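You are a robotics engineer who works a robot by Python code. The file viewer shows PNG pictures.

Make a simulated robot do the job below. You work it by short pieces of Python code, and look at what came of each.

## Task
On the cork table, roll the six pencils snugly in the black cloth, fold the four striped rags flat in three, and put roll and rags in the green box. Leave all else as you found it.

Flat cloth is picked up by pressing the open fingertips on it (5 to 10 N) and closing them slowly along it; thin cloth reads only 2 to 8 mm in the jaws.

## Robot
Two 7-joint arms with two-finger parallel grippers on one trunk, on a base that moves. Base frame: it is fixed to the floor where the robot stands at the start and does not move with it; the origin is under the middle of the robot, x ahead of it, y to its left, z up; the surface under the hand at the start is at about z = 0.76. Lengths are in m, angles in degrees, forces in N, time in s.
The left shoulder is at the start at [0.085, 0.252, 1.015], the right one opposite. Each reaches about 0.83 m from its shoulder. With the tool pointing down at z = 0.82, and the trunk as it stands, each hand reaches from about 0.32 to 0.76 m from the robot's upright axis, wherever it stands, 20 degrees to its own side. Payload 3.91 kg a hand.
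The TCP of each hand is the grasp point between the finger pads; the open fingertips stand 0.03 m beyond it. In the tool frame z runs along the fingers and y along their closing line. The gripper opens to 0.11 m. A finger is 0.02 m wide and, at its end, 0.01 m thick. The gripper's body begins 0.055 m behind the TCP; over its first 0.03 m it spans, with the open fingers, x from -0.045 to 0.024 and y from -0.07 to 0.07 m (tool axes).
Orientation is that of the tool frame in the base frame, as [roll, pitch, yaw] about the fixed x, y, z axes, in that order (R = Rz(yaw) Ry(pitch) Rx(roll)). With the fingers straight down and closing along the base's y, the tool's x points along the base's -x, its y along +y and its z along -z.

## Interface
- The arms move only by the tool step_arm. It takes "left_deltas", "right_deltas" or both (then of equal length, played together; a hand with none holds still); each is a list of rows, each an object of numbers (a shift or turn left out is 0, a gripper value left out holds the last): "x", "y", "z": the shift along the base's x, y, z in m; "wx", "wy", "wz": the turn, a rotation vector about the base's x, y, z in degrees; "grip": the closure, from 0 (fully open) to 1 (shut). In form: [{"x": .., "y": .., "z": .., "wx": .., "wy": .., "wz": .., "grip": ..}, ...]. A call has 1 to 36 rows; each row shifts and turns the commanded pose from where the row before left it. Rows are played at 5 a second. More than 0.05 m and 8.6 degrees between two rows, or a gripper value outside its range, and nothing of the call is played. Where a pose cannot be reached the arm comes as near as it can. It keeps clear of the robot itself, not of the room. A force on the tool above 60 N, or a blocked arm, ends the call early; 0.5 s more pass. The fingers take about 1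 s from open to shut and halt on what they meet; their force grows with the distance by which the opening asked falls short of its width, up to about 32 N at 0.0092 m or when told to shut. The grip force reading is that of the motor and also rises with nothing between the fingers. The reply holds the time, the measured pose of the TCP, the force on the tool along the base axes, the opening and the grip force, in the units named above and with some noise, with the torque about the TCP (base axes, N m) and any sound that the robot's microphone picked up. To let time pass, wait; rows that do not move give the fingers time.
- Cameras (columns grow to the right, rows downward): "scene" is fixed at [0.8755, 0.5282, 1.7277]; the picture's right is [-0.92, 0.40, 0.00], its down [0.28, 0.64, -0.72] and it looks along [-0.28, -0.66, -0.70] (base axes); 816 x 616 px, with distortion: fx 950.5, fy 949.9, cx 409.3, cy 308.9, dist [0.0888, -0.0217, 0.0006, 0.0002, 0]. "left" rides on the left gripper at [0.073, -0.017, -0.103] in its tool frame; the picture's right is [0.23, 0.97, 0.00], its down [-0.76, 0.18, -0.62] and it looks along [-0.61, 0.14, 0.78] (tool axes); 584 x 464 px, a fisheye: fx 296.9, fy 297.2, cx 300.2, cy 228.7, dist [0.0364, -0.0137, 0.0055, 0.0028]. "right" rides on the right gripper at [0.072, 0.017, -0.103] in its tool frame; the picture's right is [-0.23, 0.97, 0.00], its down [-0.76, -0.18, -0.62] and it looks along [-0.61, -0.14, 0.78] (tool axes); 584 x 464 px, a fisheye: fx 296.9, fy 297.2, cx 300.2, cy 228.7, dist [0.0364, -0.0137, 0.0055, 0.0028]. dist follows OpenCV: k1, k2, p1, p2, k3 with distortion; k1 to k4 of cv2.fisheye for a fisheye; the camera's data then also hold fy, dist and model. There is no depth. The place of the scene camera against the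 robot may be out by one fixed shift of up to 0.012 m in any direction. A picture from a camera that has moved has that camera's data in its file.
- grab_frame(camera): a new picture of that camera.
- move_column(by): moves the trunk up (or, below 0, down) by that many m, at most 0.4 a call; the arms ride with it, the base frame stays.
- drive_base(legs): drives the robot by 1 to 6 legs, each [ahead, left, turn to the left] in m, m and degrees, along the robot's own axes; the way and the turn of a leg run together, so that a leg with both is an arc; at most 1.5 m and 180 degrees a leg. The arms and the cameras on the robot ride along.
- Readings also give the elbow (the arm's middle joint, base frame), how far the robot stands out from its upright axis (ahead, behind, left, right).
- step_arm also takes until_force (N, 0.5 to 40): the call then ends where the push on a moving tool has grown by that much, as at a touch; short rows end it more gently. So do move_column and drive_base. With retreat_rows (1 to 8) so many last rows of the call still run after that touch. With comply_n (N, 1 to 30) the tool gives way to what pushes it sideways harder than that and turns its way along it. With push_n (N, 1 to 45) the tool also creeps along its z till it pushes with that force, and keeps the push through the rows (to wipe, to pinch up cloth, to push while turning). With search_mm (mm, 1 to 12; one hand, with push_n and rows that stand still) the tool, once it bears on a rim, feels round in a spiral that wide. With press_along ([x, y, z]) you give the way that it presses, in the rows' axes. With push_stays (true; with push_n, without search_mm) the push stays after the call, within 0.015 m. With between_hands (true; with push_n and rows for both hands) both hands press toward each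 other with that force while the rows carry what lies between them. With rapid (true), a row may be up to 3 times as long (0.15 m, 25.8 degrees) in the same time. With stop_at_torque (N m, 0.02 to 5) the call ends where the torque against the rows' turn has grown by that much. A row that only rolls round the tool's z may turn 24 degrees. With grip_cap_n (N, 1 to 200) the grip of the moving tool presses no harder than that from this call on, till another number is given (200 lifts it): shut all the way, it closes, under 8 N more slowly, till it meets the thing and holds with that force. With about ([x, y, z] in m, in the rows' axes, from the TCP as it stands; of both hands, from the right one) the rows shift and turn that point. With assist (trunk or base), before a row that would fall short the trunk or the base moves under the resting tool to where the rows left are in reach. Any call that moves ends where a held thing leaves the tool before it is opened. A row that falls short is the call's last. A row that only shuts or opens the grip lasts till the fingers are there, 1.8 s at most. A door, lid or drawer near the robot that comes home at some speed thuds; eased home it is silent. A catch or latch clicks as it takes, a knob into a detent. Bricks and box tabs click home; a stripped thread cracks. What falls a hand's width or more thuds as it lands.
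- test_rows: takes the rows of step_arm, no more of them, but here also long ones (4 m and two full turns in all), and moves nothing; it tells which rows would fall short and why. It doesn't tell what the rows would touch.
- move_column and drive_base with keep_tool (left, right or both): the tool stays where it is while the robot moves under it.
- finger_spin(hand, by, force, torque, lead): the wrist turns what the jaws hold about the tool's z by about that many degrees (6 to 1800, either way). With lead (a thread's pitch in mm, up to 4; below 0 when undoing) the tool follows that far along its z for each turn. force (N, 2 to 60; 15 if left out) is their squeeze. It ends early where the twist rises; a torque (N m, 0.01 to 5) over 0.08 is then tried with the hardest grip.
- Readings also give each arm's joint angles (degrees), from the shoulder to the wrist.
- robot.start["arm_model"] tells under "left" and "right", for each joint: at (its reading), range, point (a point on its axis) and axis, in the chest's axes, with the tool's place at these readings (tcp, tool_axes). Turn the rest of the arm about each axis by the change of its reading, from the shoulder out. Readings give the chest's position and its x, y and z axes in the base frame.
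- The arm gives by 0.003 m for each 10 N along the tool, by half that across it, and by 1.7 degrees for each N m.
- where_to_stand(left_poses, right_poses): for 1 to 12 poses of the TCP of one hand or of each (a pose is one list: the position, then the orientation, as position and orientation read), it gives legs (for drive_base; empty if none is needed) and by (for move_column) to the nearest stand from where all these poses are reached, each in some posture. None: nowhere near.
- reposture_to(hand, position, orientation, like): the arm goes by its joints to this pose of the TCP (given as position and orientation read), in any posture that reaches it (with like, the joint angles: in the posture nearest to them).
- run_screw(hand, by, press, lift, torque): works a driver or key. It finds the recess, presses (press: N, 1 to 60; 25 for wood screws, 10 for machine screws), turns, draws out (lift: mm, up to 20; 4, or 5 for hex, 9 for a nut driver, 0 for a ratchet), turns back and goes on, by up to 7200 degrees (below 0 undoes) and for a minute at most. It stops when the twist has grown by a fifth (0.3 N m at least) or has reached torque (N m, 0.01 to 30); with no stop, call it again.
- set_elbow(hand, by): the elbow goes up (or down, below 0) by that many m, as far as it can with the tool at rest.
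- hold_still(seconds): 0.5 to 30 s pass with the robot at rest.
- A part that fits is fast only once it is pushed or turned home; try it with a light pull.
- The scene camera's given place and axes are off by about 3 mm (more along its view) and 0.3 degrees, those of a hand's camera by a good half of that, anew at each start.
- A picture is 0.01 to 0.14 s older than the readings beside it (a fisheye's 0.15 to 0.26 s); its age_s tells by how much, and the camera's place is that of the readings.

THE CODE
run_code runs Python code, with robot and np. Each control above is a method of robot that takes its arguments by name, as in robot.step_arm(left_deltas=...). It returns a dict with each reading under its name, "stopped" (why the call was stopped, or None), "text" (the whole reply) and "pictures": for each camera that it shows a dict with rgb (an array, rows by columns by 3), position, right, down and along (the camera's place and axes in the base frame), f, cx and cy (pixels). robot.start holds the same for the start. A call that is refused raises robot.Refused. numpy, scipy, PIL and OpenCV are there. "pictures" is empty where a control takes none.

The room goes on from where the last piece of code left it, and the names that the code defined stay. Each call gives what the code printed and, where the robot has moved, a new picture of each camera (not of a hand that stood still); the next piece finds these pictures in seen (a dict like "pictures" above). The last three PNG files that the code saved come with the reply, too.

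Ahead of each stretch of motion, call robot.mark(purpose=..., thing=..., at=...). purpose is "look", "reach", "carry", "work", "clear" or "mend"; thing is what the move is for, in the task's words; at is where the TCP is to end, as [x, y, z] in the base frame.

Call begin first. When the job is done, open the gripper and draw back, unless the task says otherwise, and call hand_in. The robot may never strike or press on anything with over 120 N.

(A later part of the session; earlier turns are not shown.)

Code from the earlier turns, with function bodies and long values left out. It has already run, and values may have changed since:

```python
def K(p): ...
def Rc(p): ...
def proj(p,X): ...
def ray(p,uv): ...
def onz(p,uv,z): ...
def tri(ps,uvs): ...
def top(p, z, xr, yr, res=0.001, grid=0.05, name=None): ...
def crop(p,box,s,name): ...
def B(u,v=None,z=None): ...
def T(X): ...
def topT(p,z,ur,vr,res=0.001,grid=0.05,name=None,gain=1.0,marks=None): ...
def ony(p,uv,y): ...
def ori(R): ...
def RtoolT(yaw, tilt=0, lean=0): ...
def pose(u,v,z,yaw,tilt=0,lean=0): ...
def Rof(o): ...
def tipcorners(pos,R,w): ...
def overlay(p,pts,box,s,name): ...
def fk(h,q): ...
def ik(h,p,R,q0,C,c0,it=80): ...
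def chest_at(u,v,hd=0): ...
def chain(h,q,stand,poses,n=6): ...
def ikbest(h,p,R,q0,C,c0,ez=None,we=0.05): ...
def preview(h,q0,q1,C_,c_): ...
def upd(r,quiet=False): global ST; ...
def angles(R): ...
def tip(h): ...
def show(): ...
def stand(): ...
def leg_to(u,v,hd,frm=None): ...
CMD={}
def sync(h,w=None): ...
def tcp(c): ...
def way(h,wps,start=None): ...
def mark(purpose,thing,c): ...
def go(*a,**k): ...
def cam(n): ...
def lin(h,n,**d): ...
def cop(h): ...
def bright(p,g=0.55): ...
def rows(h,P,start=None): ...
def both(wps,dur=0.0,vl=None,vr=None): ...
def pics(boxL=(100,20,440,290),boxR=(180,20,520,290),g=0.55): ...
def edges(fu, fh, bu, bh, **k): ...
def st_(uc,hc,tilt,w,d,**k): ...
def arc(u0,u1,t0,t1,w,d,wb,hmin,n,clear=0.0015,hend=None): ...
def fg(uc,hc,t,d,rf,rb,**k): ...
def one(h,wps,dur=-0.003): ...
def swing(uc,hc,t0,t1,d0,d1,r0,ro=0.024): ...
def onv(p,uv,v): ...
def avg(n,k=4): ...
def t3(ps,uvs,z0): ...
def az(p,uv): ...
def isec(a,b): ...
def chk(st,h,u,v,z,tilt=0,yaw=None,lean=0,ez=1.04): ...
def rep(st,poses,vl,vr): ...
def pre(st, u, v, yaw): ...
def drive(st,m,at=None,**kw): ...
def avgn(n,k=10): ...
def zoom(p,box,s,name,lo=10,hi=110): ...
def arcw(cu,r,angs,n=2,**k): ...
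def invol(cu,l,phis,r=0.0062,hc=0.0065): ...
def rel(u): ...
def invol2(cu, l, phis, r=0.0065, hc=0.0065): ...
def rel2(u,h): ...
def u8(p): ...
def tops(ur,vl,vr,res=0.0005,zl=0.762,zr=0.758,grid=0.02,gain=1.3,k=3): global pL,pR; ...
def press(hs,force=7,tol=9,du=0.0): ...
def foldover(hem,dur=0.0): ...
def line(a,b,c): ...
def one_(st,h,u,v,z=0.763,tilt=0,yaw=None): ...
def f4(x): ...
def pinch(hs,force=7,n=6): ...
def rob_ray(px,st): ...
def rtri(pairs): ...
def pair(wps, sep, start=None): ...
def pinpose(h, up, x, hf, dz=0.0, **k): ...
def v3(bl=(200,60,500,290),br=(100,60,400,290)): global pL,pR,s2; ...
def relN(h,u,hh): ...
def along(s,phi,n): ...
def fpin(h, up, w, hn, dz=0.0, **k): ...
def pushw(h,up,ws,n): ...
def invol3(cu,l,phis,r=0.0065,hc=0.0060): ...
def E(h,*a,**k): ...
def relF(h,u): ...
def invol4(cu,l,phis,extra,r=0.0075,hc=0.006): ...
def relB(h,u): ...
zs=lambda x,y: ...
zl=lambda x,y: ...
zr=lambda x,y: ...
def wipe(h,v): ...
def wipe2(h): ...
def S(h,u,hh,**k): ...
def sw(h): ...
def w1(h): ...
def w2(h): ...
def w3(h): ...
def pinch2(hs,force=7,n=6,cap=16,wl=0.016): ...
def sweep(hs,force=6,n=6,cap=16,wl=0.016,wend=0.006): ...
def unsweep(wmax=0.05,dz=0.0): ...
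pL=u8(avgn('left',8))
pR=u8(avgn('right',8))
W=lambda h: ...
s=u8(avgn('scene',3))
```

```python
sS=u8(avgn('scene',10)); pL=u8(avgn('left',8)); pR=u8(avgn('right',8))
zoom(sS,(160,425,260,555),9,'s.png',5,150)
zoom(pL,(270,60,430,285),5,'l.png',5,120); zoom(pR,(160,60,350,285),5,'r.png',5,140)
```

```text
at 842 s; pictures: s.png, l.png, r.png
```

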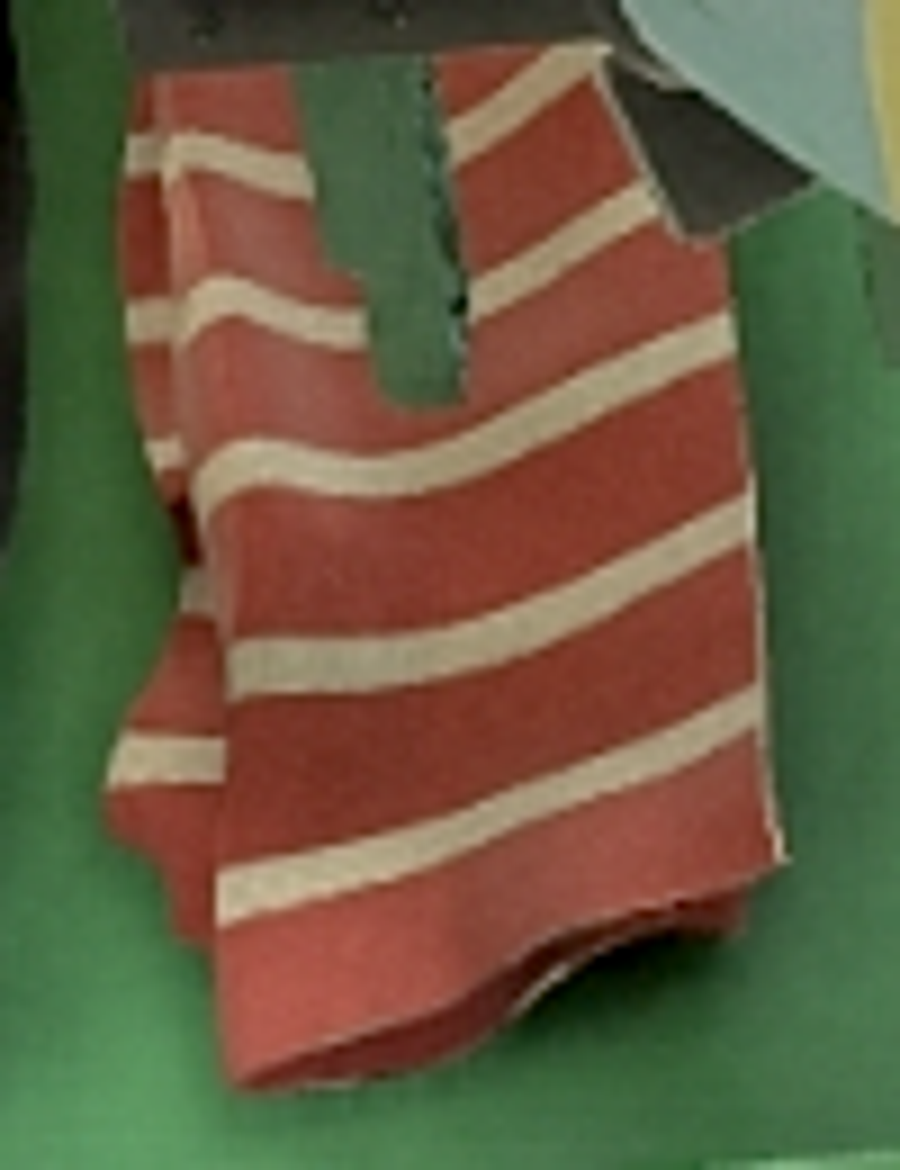

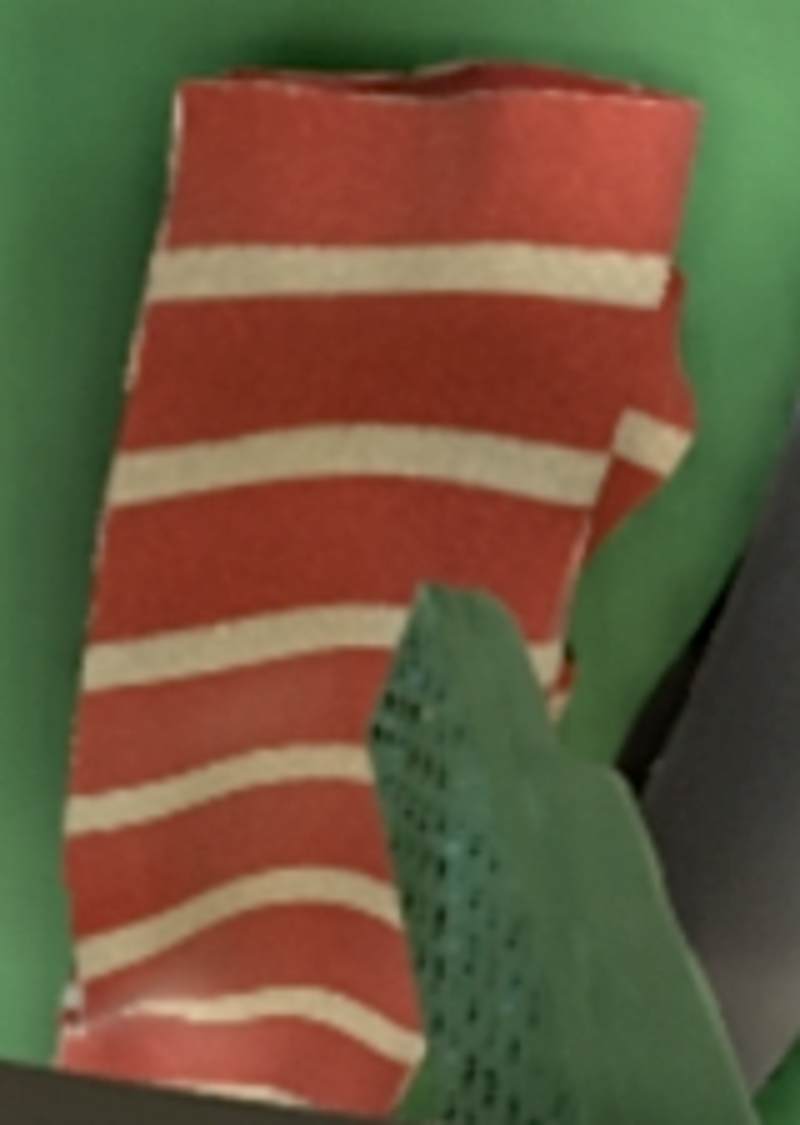

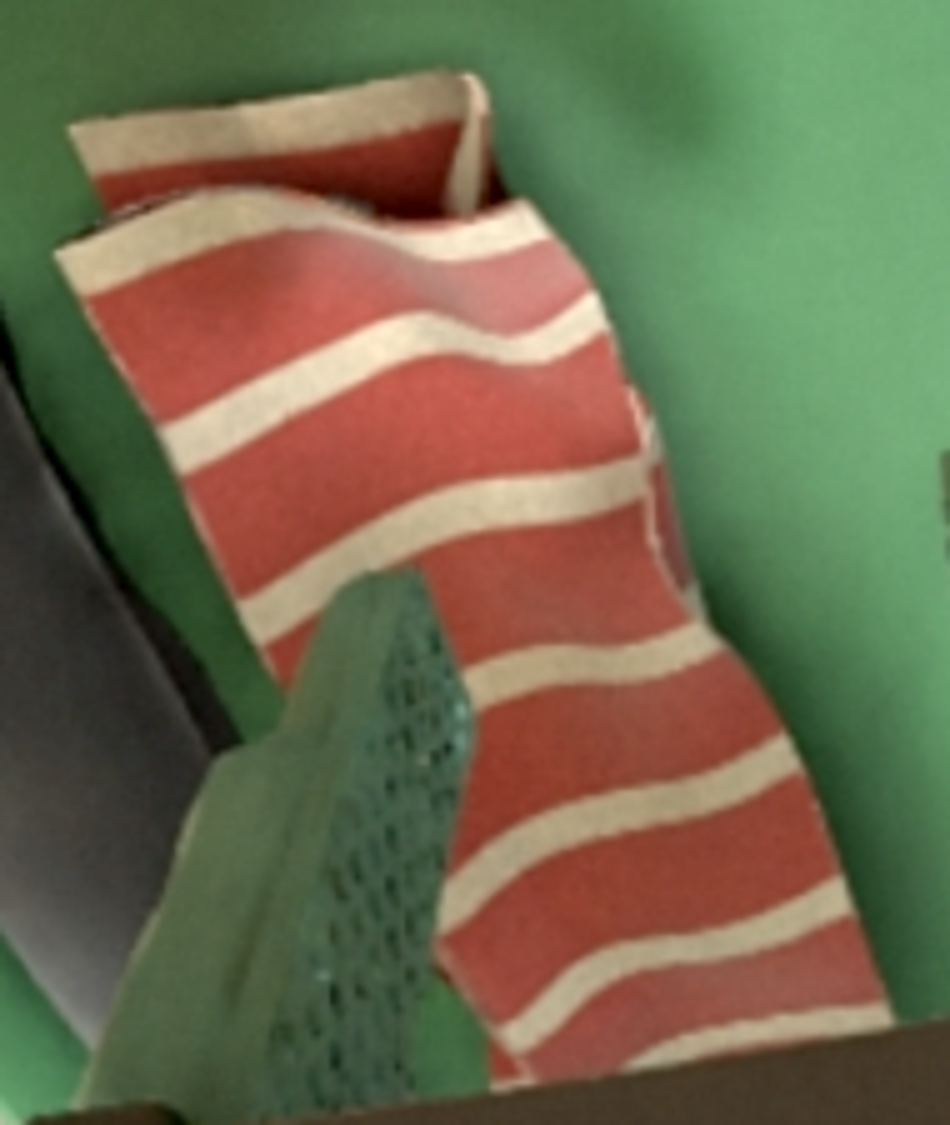

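```python
pts={'hem corner':((247.6,520.3),(305.6,77)),'hem s1':((244.7,503.7),(300.4,115)),'hem s2':((243.6,482.2),(291.6,156.4)),'hem s3':((241.4,461.9),(286.6,194)),'topfold corner':((185.8,545.2),(410,81)),'topfold s1':((184.2,524.8),(403.4,116.6)),'bottom hem':((172.2,510),(407,151))}
for k,(a,b) in pts.items():
    X,e=tri([sS,pL],[np.array(a)-0.5,np.array(b)-0.5]); print(k,T(X).round(4),np.round(e,4))
# hem points seen by both hand cameras
for k,(a,b) in {'hem s4':((270+66/5,60+815/5),(160+845/5,60+897/5)),'hem s5':((270+76/5,60+962/5),(160+795/5,60+752/5)),'hem s3':((286.6,194),(160+888/5,60+1015/5))}.items():
    X,e=tri([pL,pR],[np.array(a)-0.5,np.array(b)-0.5]); print(k,T(X).round(4),np.round(e,4))
```

```text
hem corner [0.8004 0.1097 0.7878] [0.0009 0.0009]
hem s1 [0.8037 0.0838 0.7838] [0.0012 0.0012]
hem s2 [0.8046 0.0534 0.7841] [0.0014 0.0014]
hem s3 [0.8082 0.0176 0.7766] [0.0012 0.0012]
topfold corner [0.8714 0.1238 0.7734] [0.0011 0.0011]
topfold s1 [0.8741 0.0986 0.777 ] [0.0006 0.0006]
bottom hem [0.89   0.0725 0.7718] [0.0004 0.0004]
hem s4 [0.8042 0.0072 0.7997] [0.0023 0.0023]
hem s5 [ 0.8087 -0.0207  0.8006] [0.0047 0.0047]
hem s3 [0.8016 0.0328 0.8003] [0.0023 0.0023]
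at 842 s; pictures: none, as the robot has not moved
```

```python
def iron_rows(h,w0,w1,n):
    c=CMD[h].copy(); ws=np.r_[np.linspace(w0,w1,n+1)[1:],w1]
    return np.array([np.r_[c[0]-(w-w0)/2,c[1:6],w] for w in ws])
def iron(vl,vr,ufar,w0=0.013,w1=0.047,hh=0.006,force=4,n=6,thing='red striped rag',n0=4,hi=0.03,ufr=None):
    L=R=None
    if vl is not None: L=[S('left',ufar-w0/2,hi,v=vl,tilt=0,lean=0,yaw=90,w=w0,n=n0),S('left',ufar-w0/2,hh,n=3)]
    if vr is not None: uf=ufr or ufar; R=[S('right',uf-w0/2,hi,v=vr,tilt=0,lean=0,yaw=-90,w=w0,n=n0),S('right',uf-w0/2,hh,n=3)]
    go(L=L,R=R,m=('reach',thing),quiet=True)
    P={}
    for K,h,x in (('L','left',L),('R','right',R)):
        if x is None: continue
        c=CMD[h].copy(); a=np.array([np.r_[c[:2],c[2]-0.001,c[3:]]]*4); CMD_save=CMD[h].copy(); CMD[h][2]-=0.001
        P[K]=np.r_[a,iron_rows(h,w0,w1,n)]; CMD[h]=CMD_save
    r=go(**P,push_n=force,m=('work',thing))
    for K,h in (('L','left'),('R','right')):
        if K in P: CMD[h][6]=w1
    return r
r=iron(0.032,-0.092,0.858)
pics(); s=u8(avgn('scene',3)); zoom(s,(90,380,290,590),5,'s.png',5,170)
```

```text
['stops so far: 1']
   ['stops so far: 1']
 t=846.2 left tip [0.835  0.0324 0.7685] err [0. 0. 0.] ang [89.9 -0.7 -0. ] w 0.0471 gf 0.1 F [ 0.2 -2.1  5.6] q [124  21 -94  77  90 -85 -40]
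 t=846.2 right tip [ 0.8343 -0.0911  0.7663] err [0. 0. 0.] ang [-90.1  -0.    0.2] w 0.0473 gf 0.1 F [1.  0.9 2.4] q [121   9 -89  71  86 -89 -22]
at 846 s; pictures: scene, right, left, hands.png, s.png
```

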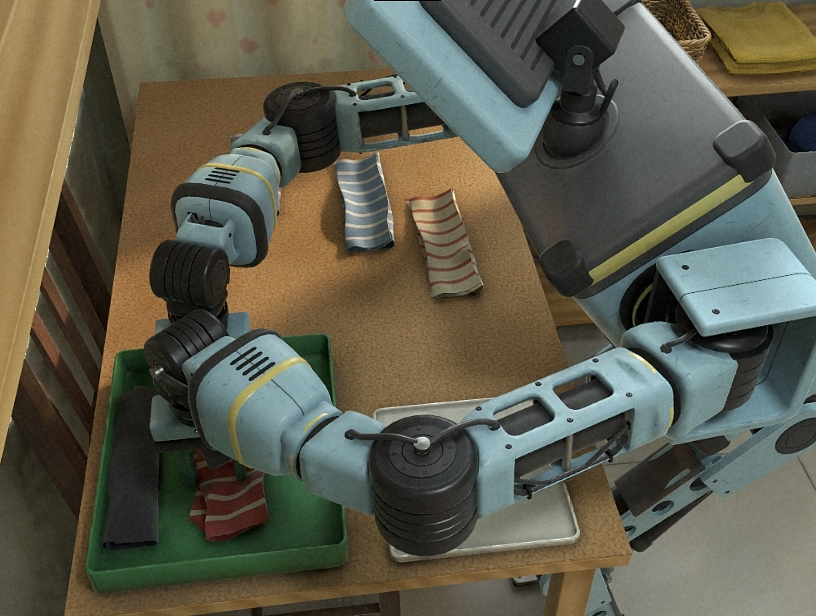

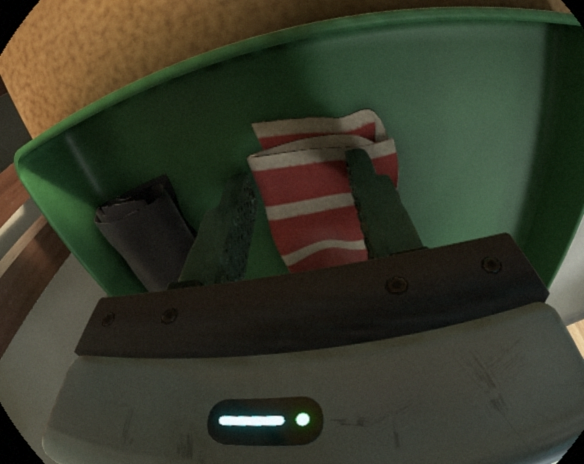

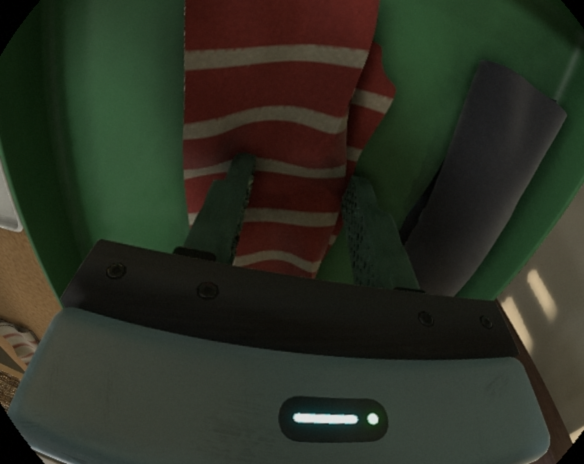

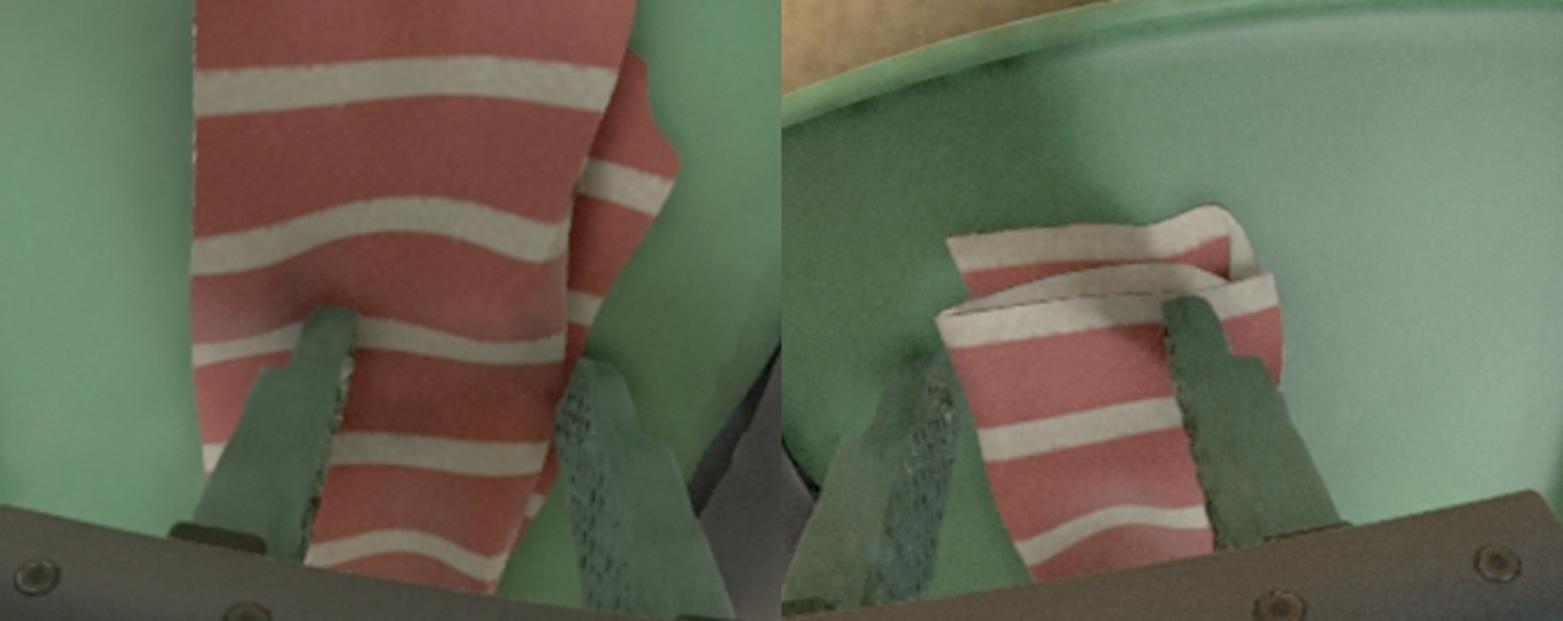

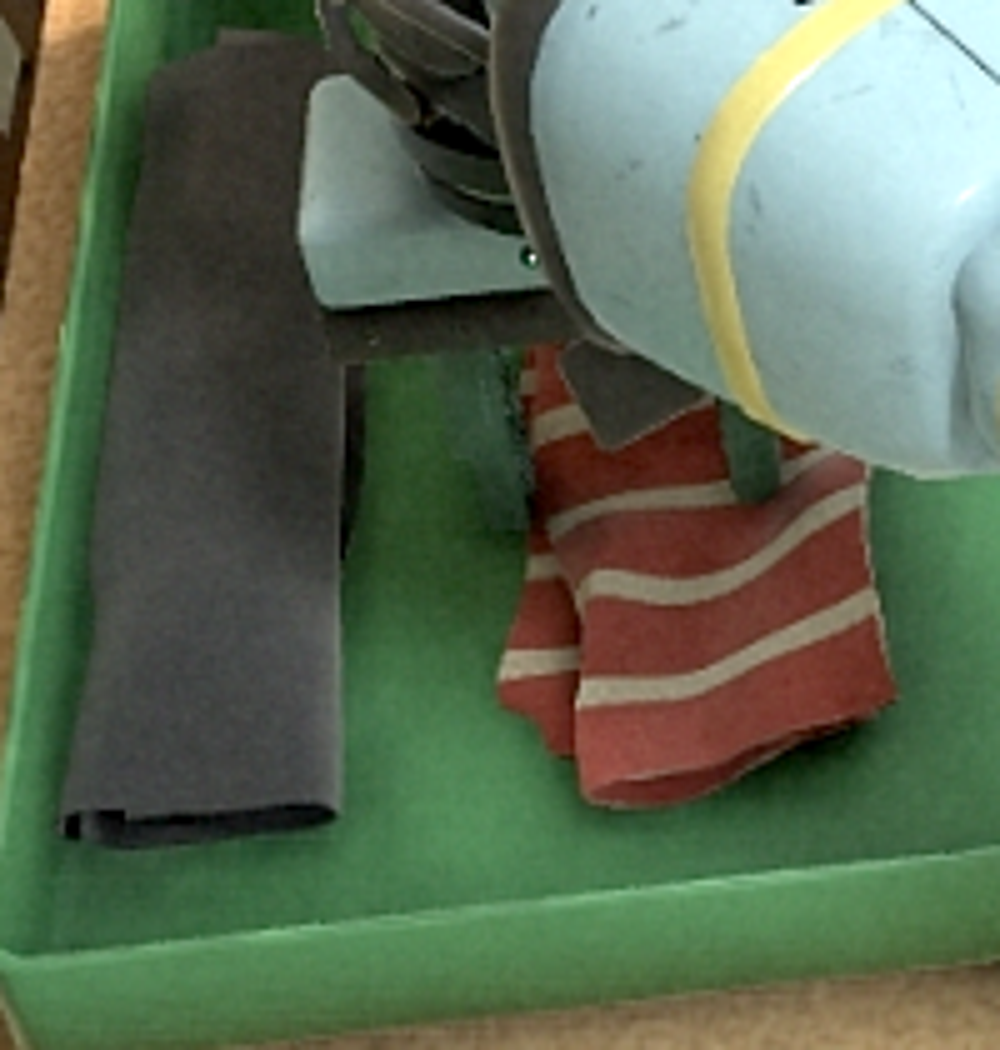

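```python
r=go(L=[S('left',0.835,0.03,n=2),S('left',0.80,0.075,v=0.07,w=0.06,n=4),dict(n=1)],R=[S('right',0.834,0.03,n=2),S('right',0.80,0.075,v=-0.06,w=0.06,n=4),dict(n=1)],m=('mend','red striped rag'))
tops((0.75,0.90),(-0.02,0.15),(-0.15,0.02),res=0.0003,zl=0.772,zr=0.769,gain=2.2)
sS=u8(avgn('scene',10)); zoom(sS,(175,415,285,555),8,'s.png',5,150); pics()
```

```text
['stops so far: 1']
 t=848.1 left tip [0.7994 0.0703 0.8397] err [-0.6  0.3 -2.3] ang [90.  -0.7 -0. ] w 0.0582 gf 0.1 F [-0.1 -1.4 -0.7] q [131  30 -91  89  95 -91 -37]
 t=848.1 right tip [ 0.8005 -0.0599  0.8388] err [ 0.5  0.1 -0.5] ang [-90.2  -0.2   0.1] w 0.0606 gf 0.0 F [0.3 0.3 0.5] q [126   6 -85  75  90 -96 -15]
at 848 s; pictures: scene, right, left, top.png, s.png, hands.png
```

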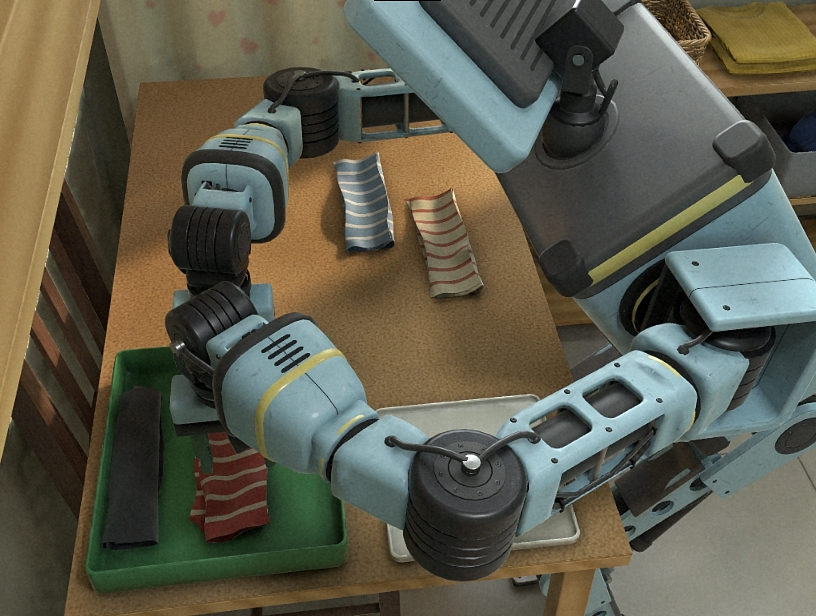

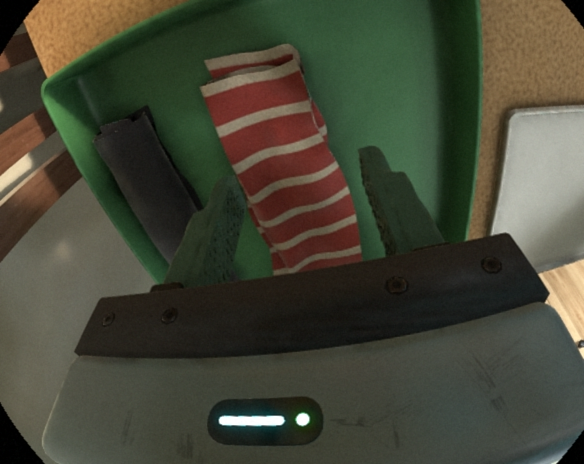

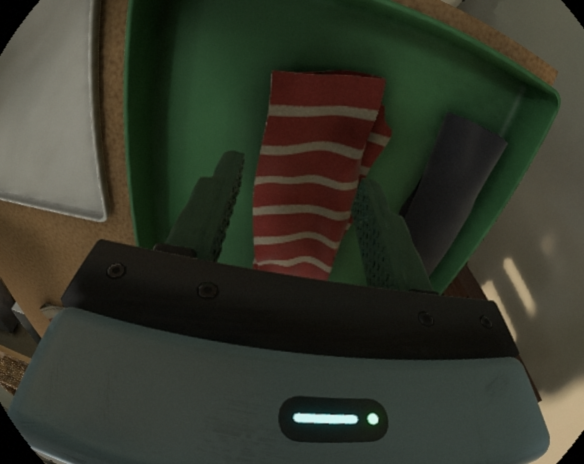

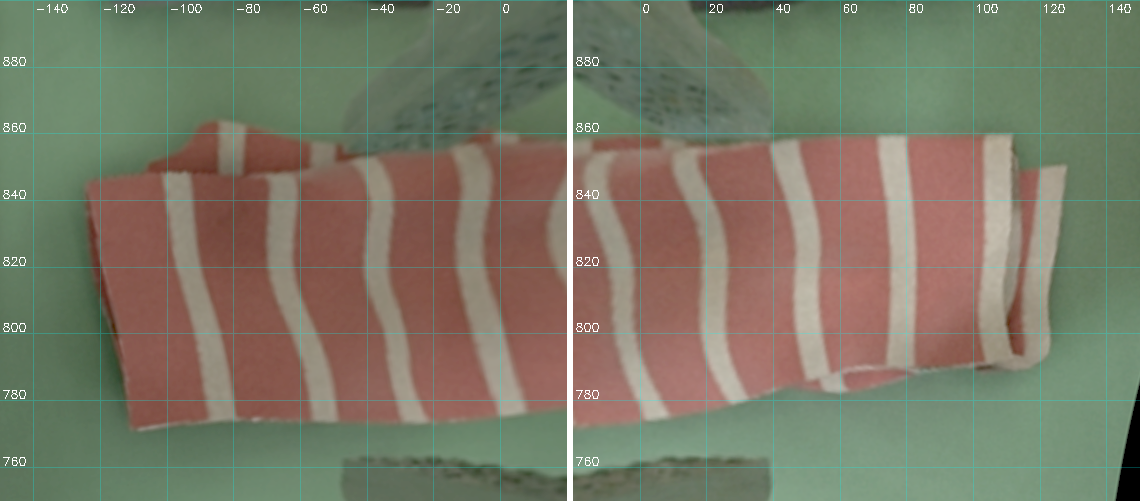

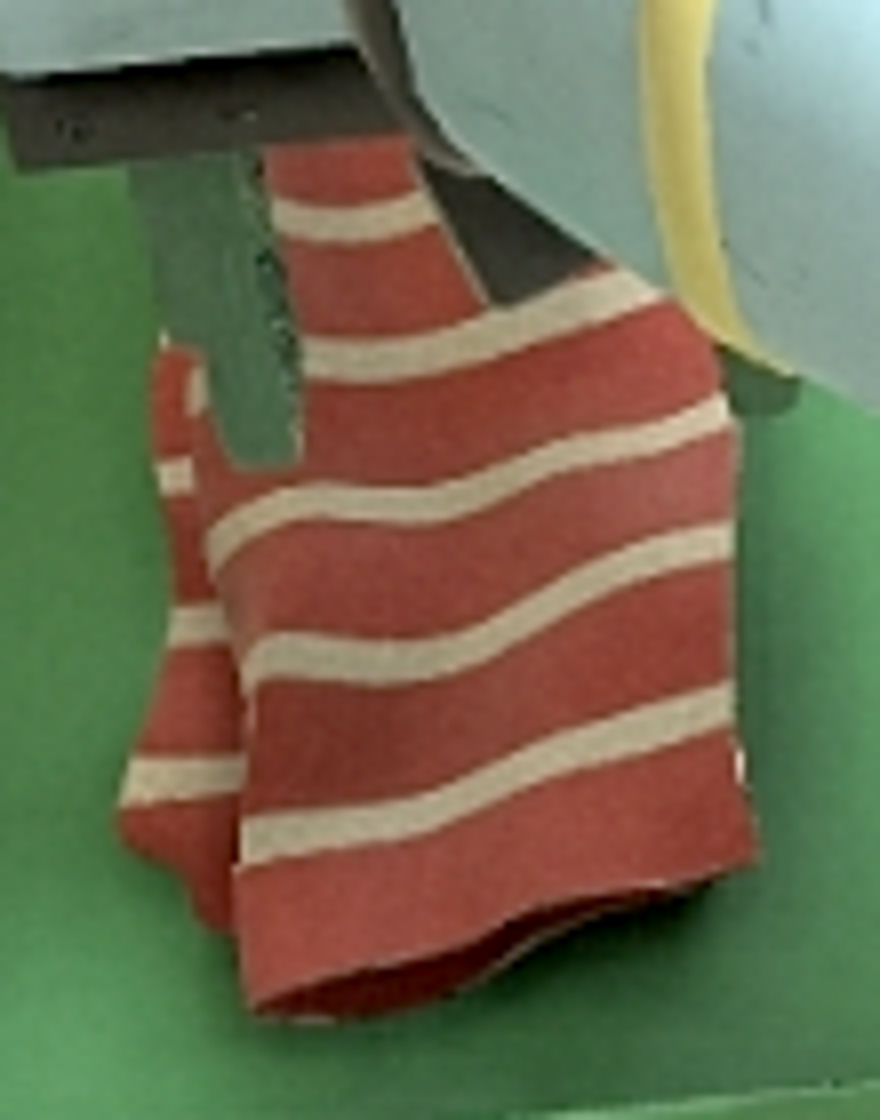

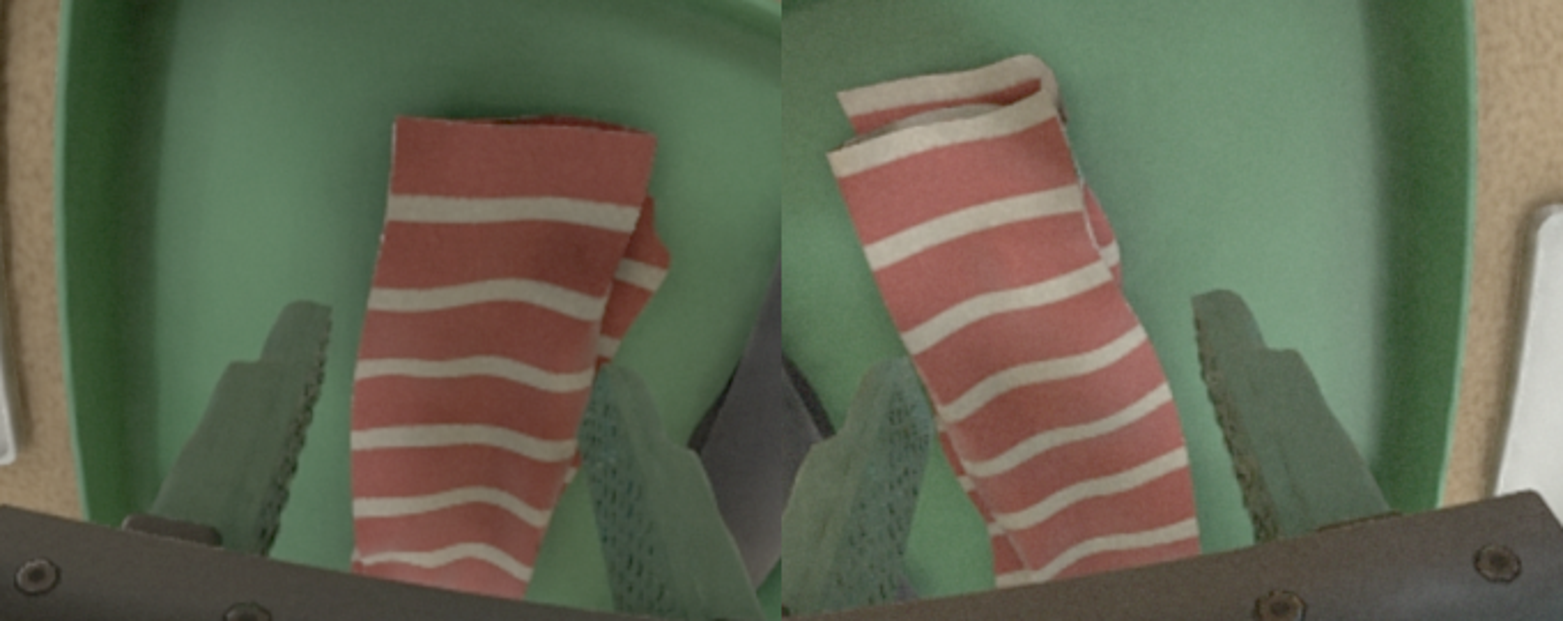

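```python
from scipy import ndimage as ndi
def hmap(p1,p2,ur,vr,zs,off2=(0,0,0),res=0.001,win=(5,31),ind=None):
    ind=ind or (lambda im:(im[...,1].astype(float)+2)/(im[...,0].astype(float)+2))
    C=[]
    for z in zs:
        a=ind(topT(p1,z,ur,vr,res,grid=None)); b=ind(topT(p2,z+off2[2],(ur[0]+off2[0],ur[1]+off2[0]),(vr[0]+off2[1],vr[1]+off2[1]),res,grid=None))
        n0=min(a.shape[0],b.shape[0]); n1=min(a.shape[1],b.shape[1]); a=a[:n0,:n1]; b=b[:n0,:n1]
        f=lambda x:ndi.uniform_filter(x,win)
        ma,mb=f(a),f(b); c=(f(a*b)-ma*mb)/np.sqrt(np.maximum(f(a*a)-ma**2,1e-9)*np.maximum(f(b*b)-mb**2,1e-9)); C.append(c)
    n0=min(c.shape[0] for c in C); n1=min(c.shape[1] for c in C)
    C=np.array([c[:n0,:n1] for c in C]); return np.array(zs)[C.argmax(0)],C.max(0)
def pmap(Z,Q,ur,vr,z0,du=0.01,dv=0.015,res=0.001,q=0.85):
    vs=np.arange(vr[1]-0.015,vr[0]+0.01,-dv); print('      ',' '.join('%4d'%round(v*1000) for v in vs))
    for u in np.arange(ur[1]-0.005,ur[0],-du):
        i=int(round((ur[1]-u)/res)); print('%.3f '%u,' '.join(('%4d'%round((Z[i,j]-z0)*1000) if Q[i,j]>q else '   .') for j in [int(round((vr[1]-v)/res)) for v in vs]))
pL=u8(avgn('left',8)); pR=u8(avgn('right',8))
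ur=(0.765,0.87); vr=(-0.02,0.13)
Z,Q=hmap(pL,sS,ur,vr,np.arange(0.764,0.800,0.001),off2=(0.003,0,0)); pmap(Z,Q,ur,vr,0.767)
vr=(-0.06,0.07)
Z,Q=hmap(pL,pR,ur,vr,np.arange(0.764,0.795,0.001),off2=(0,0,-0.0027)); pmap(Z,Q,ur,vr,0.767)
```

```text
115  100   85   70   55   40   25   10   -5
0.865     .   -1    .    .    .    .    .    .    .
0.855     0   -1    .    6    .    .    .    .    .
0.845     6    .    .    .    .    .    .    .    .
0.835     5   15   15   16   16   17   18   17   20
0.825     4   13   13   12   11   11   19   16    7
0.815     7   15   15   13   14   15   22    .    .
0.805    10   18   18   18   19   19   17    .    .
0.795     9   17   17   21   20   16   19    .    .
0.785    10   18   18   22   21   18   18    5    .
0.775    14    .   26   28   22   22    .   23   16
         55   40   25   10   -5  -20  -35  -50
0.865     .    .    .    .    .    .    .    .
0.855    -3    8    .    .    .    .    .    .
0.845     .    8    8    9   10   11    9    9
0.835     9    8   27   27   26    3    3   26
0.825     4    4    3    3    3    2   23   24
0.815     2   22   21    3   23    6   26   10
0.805     5    4    4    5   26   10   10   10
0.795     9   26    5   24    6   11   11   11
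0.785    11   26    3   24    5    .   11    .
0.775     .    .    .    .    3    2    3    .
at 848 s; pictures: none, as the robot has not moved
```

```python
def iron2(vl,vr,ufar,slide=0.0,w0=0.013,w1=0.052,hh=0.007,force=4,n=7,thing='red striped rag',n0=4,hi=0.03,ufr=None,tilt=4,purpose='work',slr=None):
    L=R=None
    if vl is not None: L=[S('left',ufar-w0/2,hi,v=vl,tilt=tilt,lean=0,yaw=90,w=w0,n=n0),S('left',ufar-w0/2,hh,n=3)]
    if vr is not None: uf=ufr or ufar; R=[S('right',uf-w0/2,hi,v=vr,tilt=tilt,lean=0,yaw=-90,w=w0,n=n0),S('right',uf-w0/2,hh,n=3)]
    go(L=L,R=R,m=('reach' if purpose=='work' else purpose,thing),quiet=True)
    P={}
    for K,h,x,sl in (('L','left',L,slide),('R','right',R,slide if slr is None else slr)):
        if x is None: continue
        c=CMD[h].copy(); c[2]-=0.001; rows_=[c.copy() for i in range(5)]
        for i,w in enumerate(np.r_[np.linspace(w0,w1,n+1)[1:],w1]):
            f=(w-w0)/(w1-w0); rows_.append(np.r_[c[0]-(w-w0)/2+sl*f,c[1],c[2]+(w-w0)/2*np.sin(np.radians(tilt)),c[3:6],w])
        P[K]=np.array(rows_)
    r=go(**P,push_n=force,m=(purpose,thing))
    for K,h in (('L','left'),('R','right')):
        if K in P: CMD[h][6]=w1
    return r
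r=iron2(0.080,-0.085,0.831,slide=0.029,ufr=0.834,purpose='mend')
pics(); s=u8(avgn('scene',3)); zoom(s,(90,380,290,590),5,'s.png',5,170)
```

```text
['stops so far: 1']
   ['stops so far: 1']
 t=852.9 left tip [0.8332 0.0798 0.77  ] err [0. 0. 0.] ang [90.   3.2  0.2] w 0.0520 gf 0.1 F [-0.8 -0.6  3.7] q [123  25 -93  75  92 -89 -46]
 t=852.9 right tip [ 0.8366 -0.0855  0.7682] err [0. 0. 0.] ang [-90.    3.5  -0. ] w 0.0515 gf 0.1 F [-0.7  0.4  4.6] q [120   7 -88  65  88 -91 -26]
at 853 s; pictures: scene, right, left, hands.png, s.png
```

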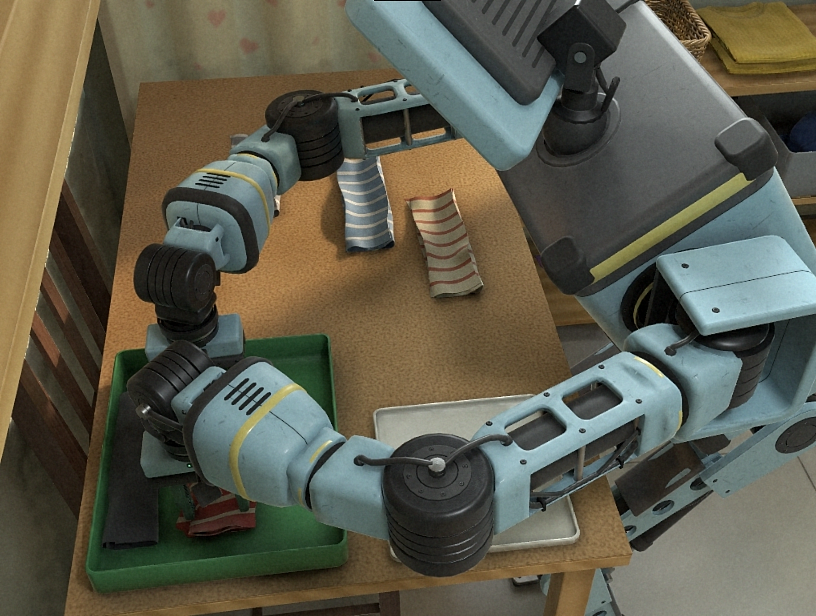

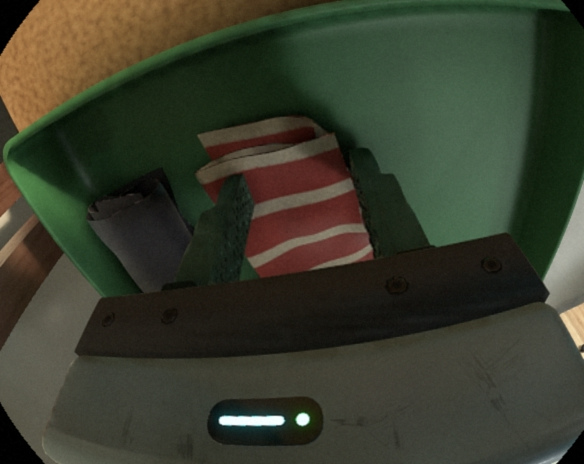

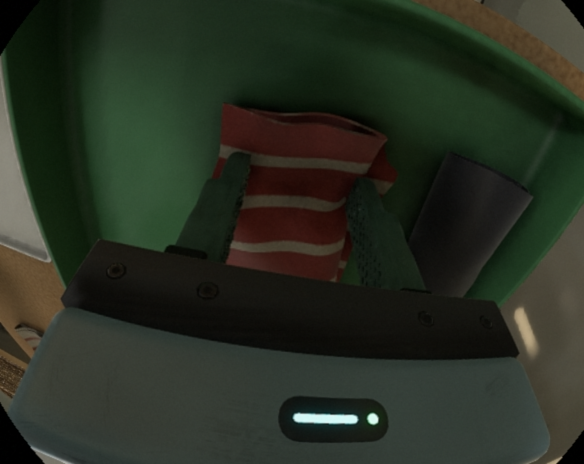

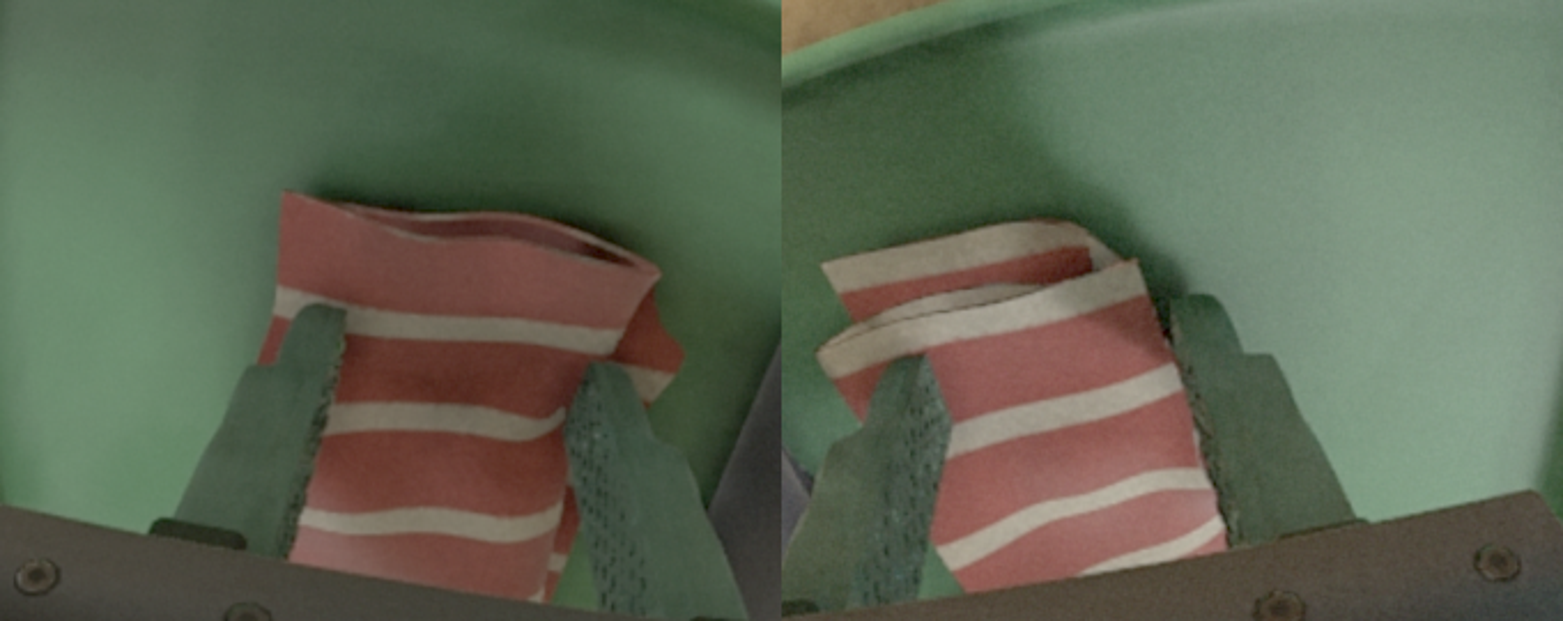

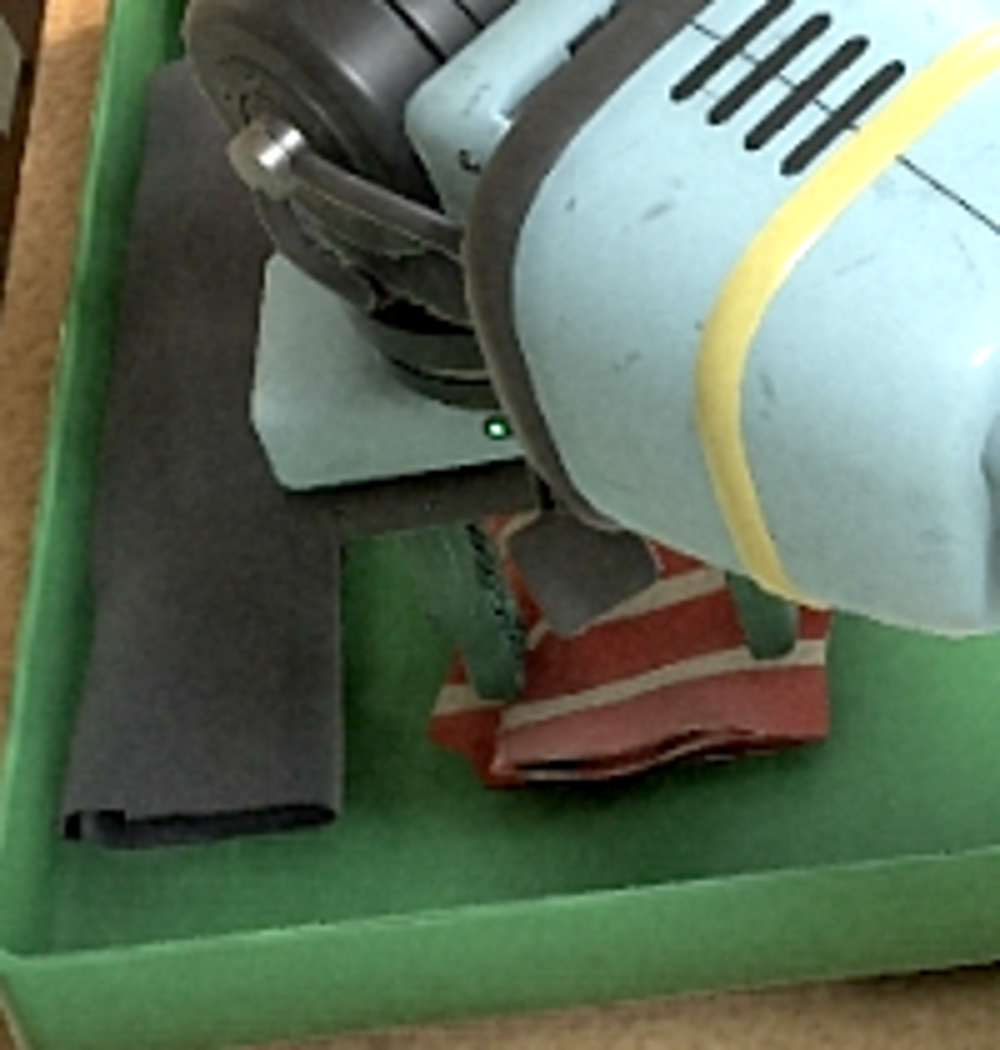

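```python
r=go(L=[dict(dz=0.025,n=2),S('left',0.81,0.075,v=0.07,w=0.06,tilt=0,n=4),dict(n=1)],R=[dict(dz=0.025,n=2),S('right',0.81,0.075,v=-0.06,w=0.06,tilt=0,n=4),dict(n=1)],m=('clear','red striped rag'))
tops((0.76,0.91),(-0.02,0.15),(-0.15,0.02),res=0.0003,zl=0.774,zr=0.771,gain=2.2)
sS=u8(avgn('scene',10)); zoom(sS,(165,415,275,555),8,'s.png',5,150); pics()
ur=(0.775,0.89); vr=(-0.02,0.13)
Z,Q=hmap(pL,sS,ur,vr,np.arange(0.768,0.800,0.001),off2=(0.003,0,0)); pmap(Z,Q,ur,vr,0.772)
```

```text
['stops so far: 1']
 t=854.6 left tip [0.8097 0.0707 0.84  ] err [-0.3  0.7 -2. ] ang [90.  -0.1  0. ] w 0.0603 gf 0.0 F [-0.  -0.9 -0.5] q [128  28 -89  86  93 -93 -39]
 t=854.6 right tip [ 0.8104 -0.0593  0.8382] err [ 0.4  0.7 -1.1] ang [-90.1   0.5  -0.4] w 0.0588 gf 0.0 F [0.2 0.5 0.3] q [125   5 -84  71  89 -97 -18]
        115  100   85   70   55   40   25   10   -5
0.885     .    .    .    .    .    .    .    .    .
0.875     .   -3    .    .    .    .    .    .    .
0.865    -3    .    .    .    .    .    .    .    .
0.855     4    8    9    .    .    .    .    .    .
0.845     1    7    7    9   10   14   13   14   28
0.835     2    7    7    9   10   12   13    7   -1
0.825     6    8    9   12   21   20   12    .    .
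0.815     6    8    8   15   18   20   16    .    .
0.805     5    8    8   17   17   16   17    .    .
0.795     4    8    8   12   12   10    .    .    .
0.785     .    .    .    .    .    .    .    .    .
at 855 s; pictures: scene, right, left, top.png, s.png, hands.png
```

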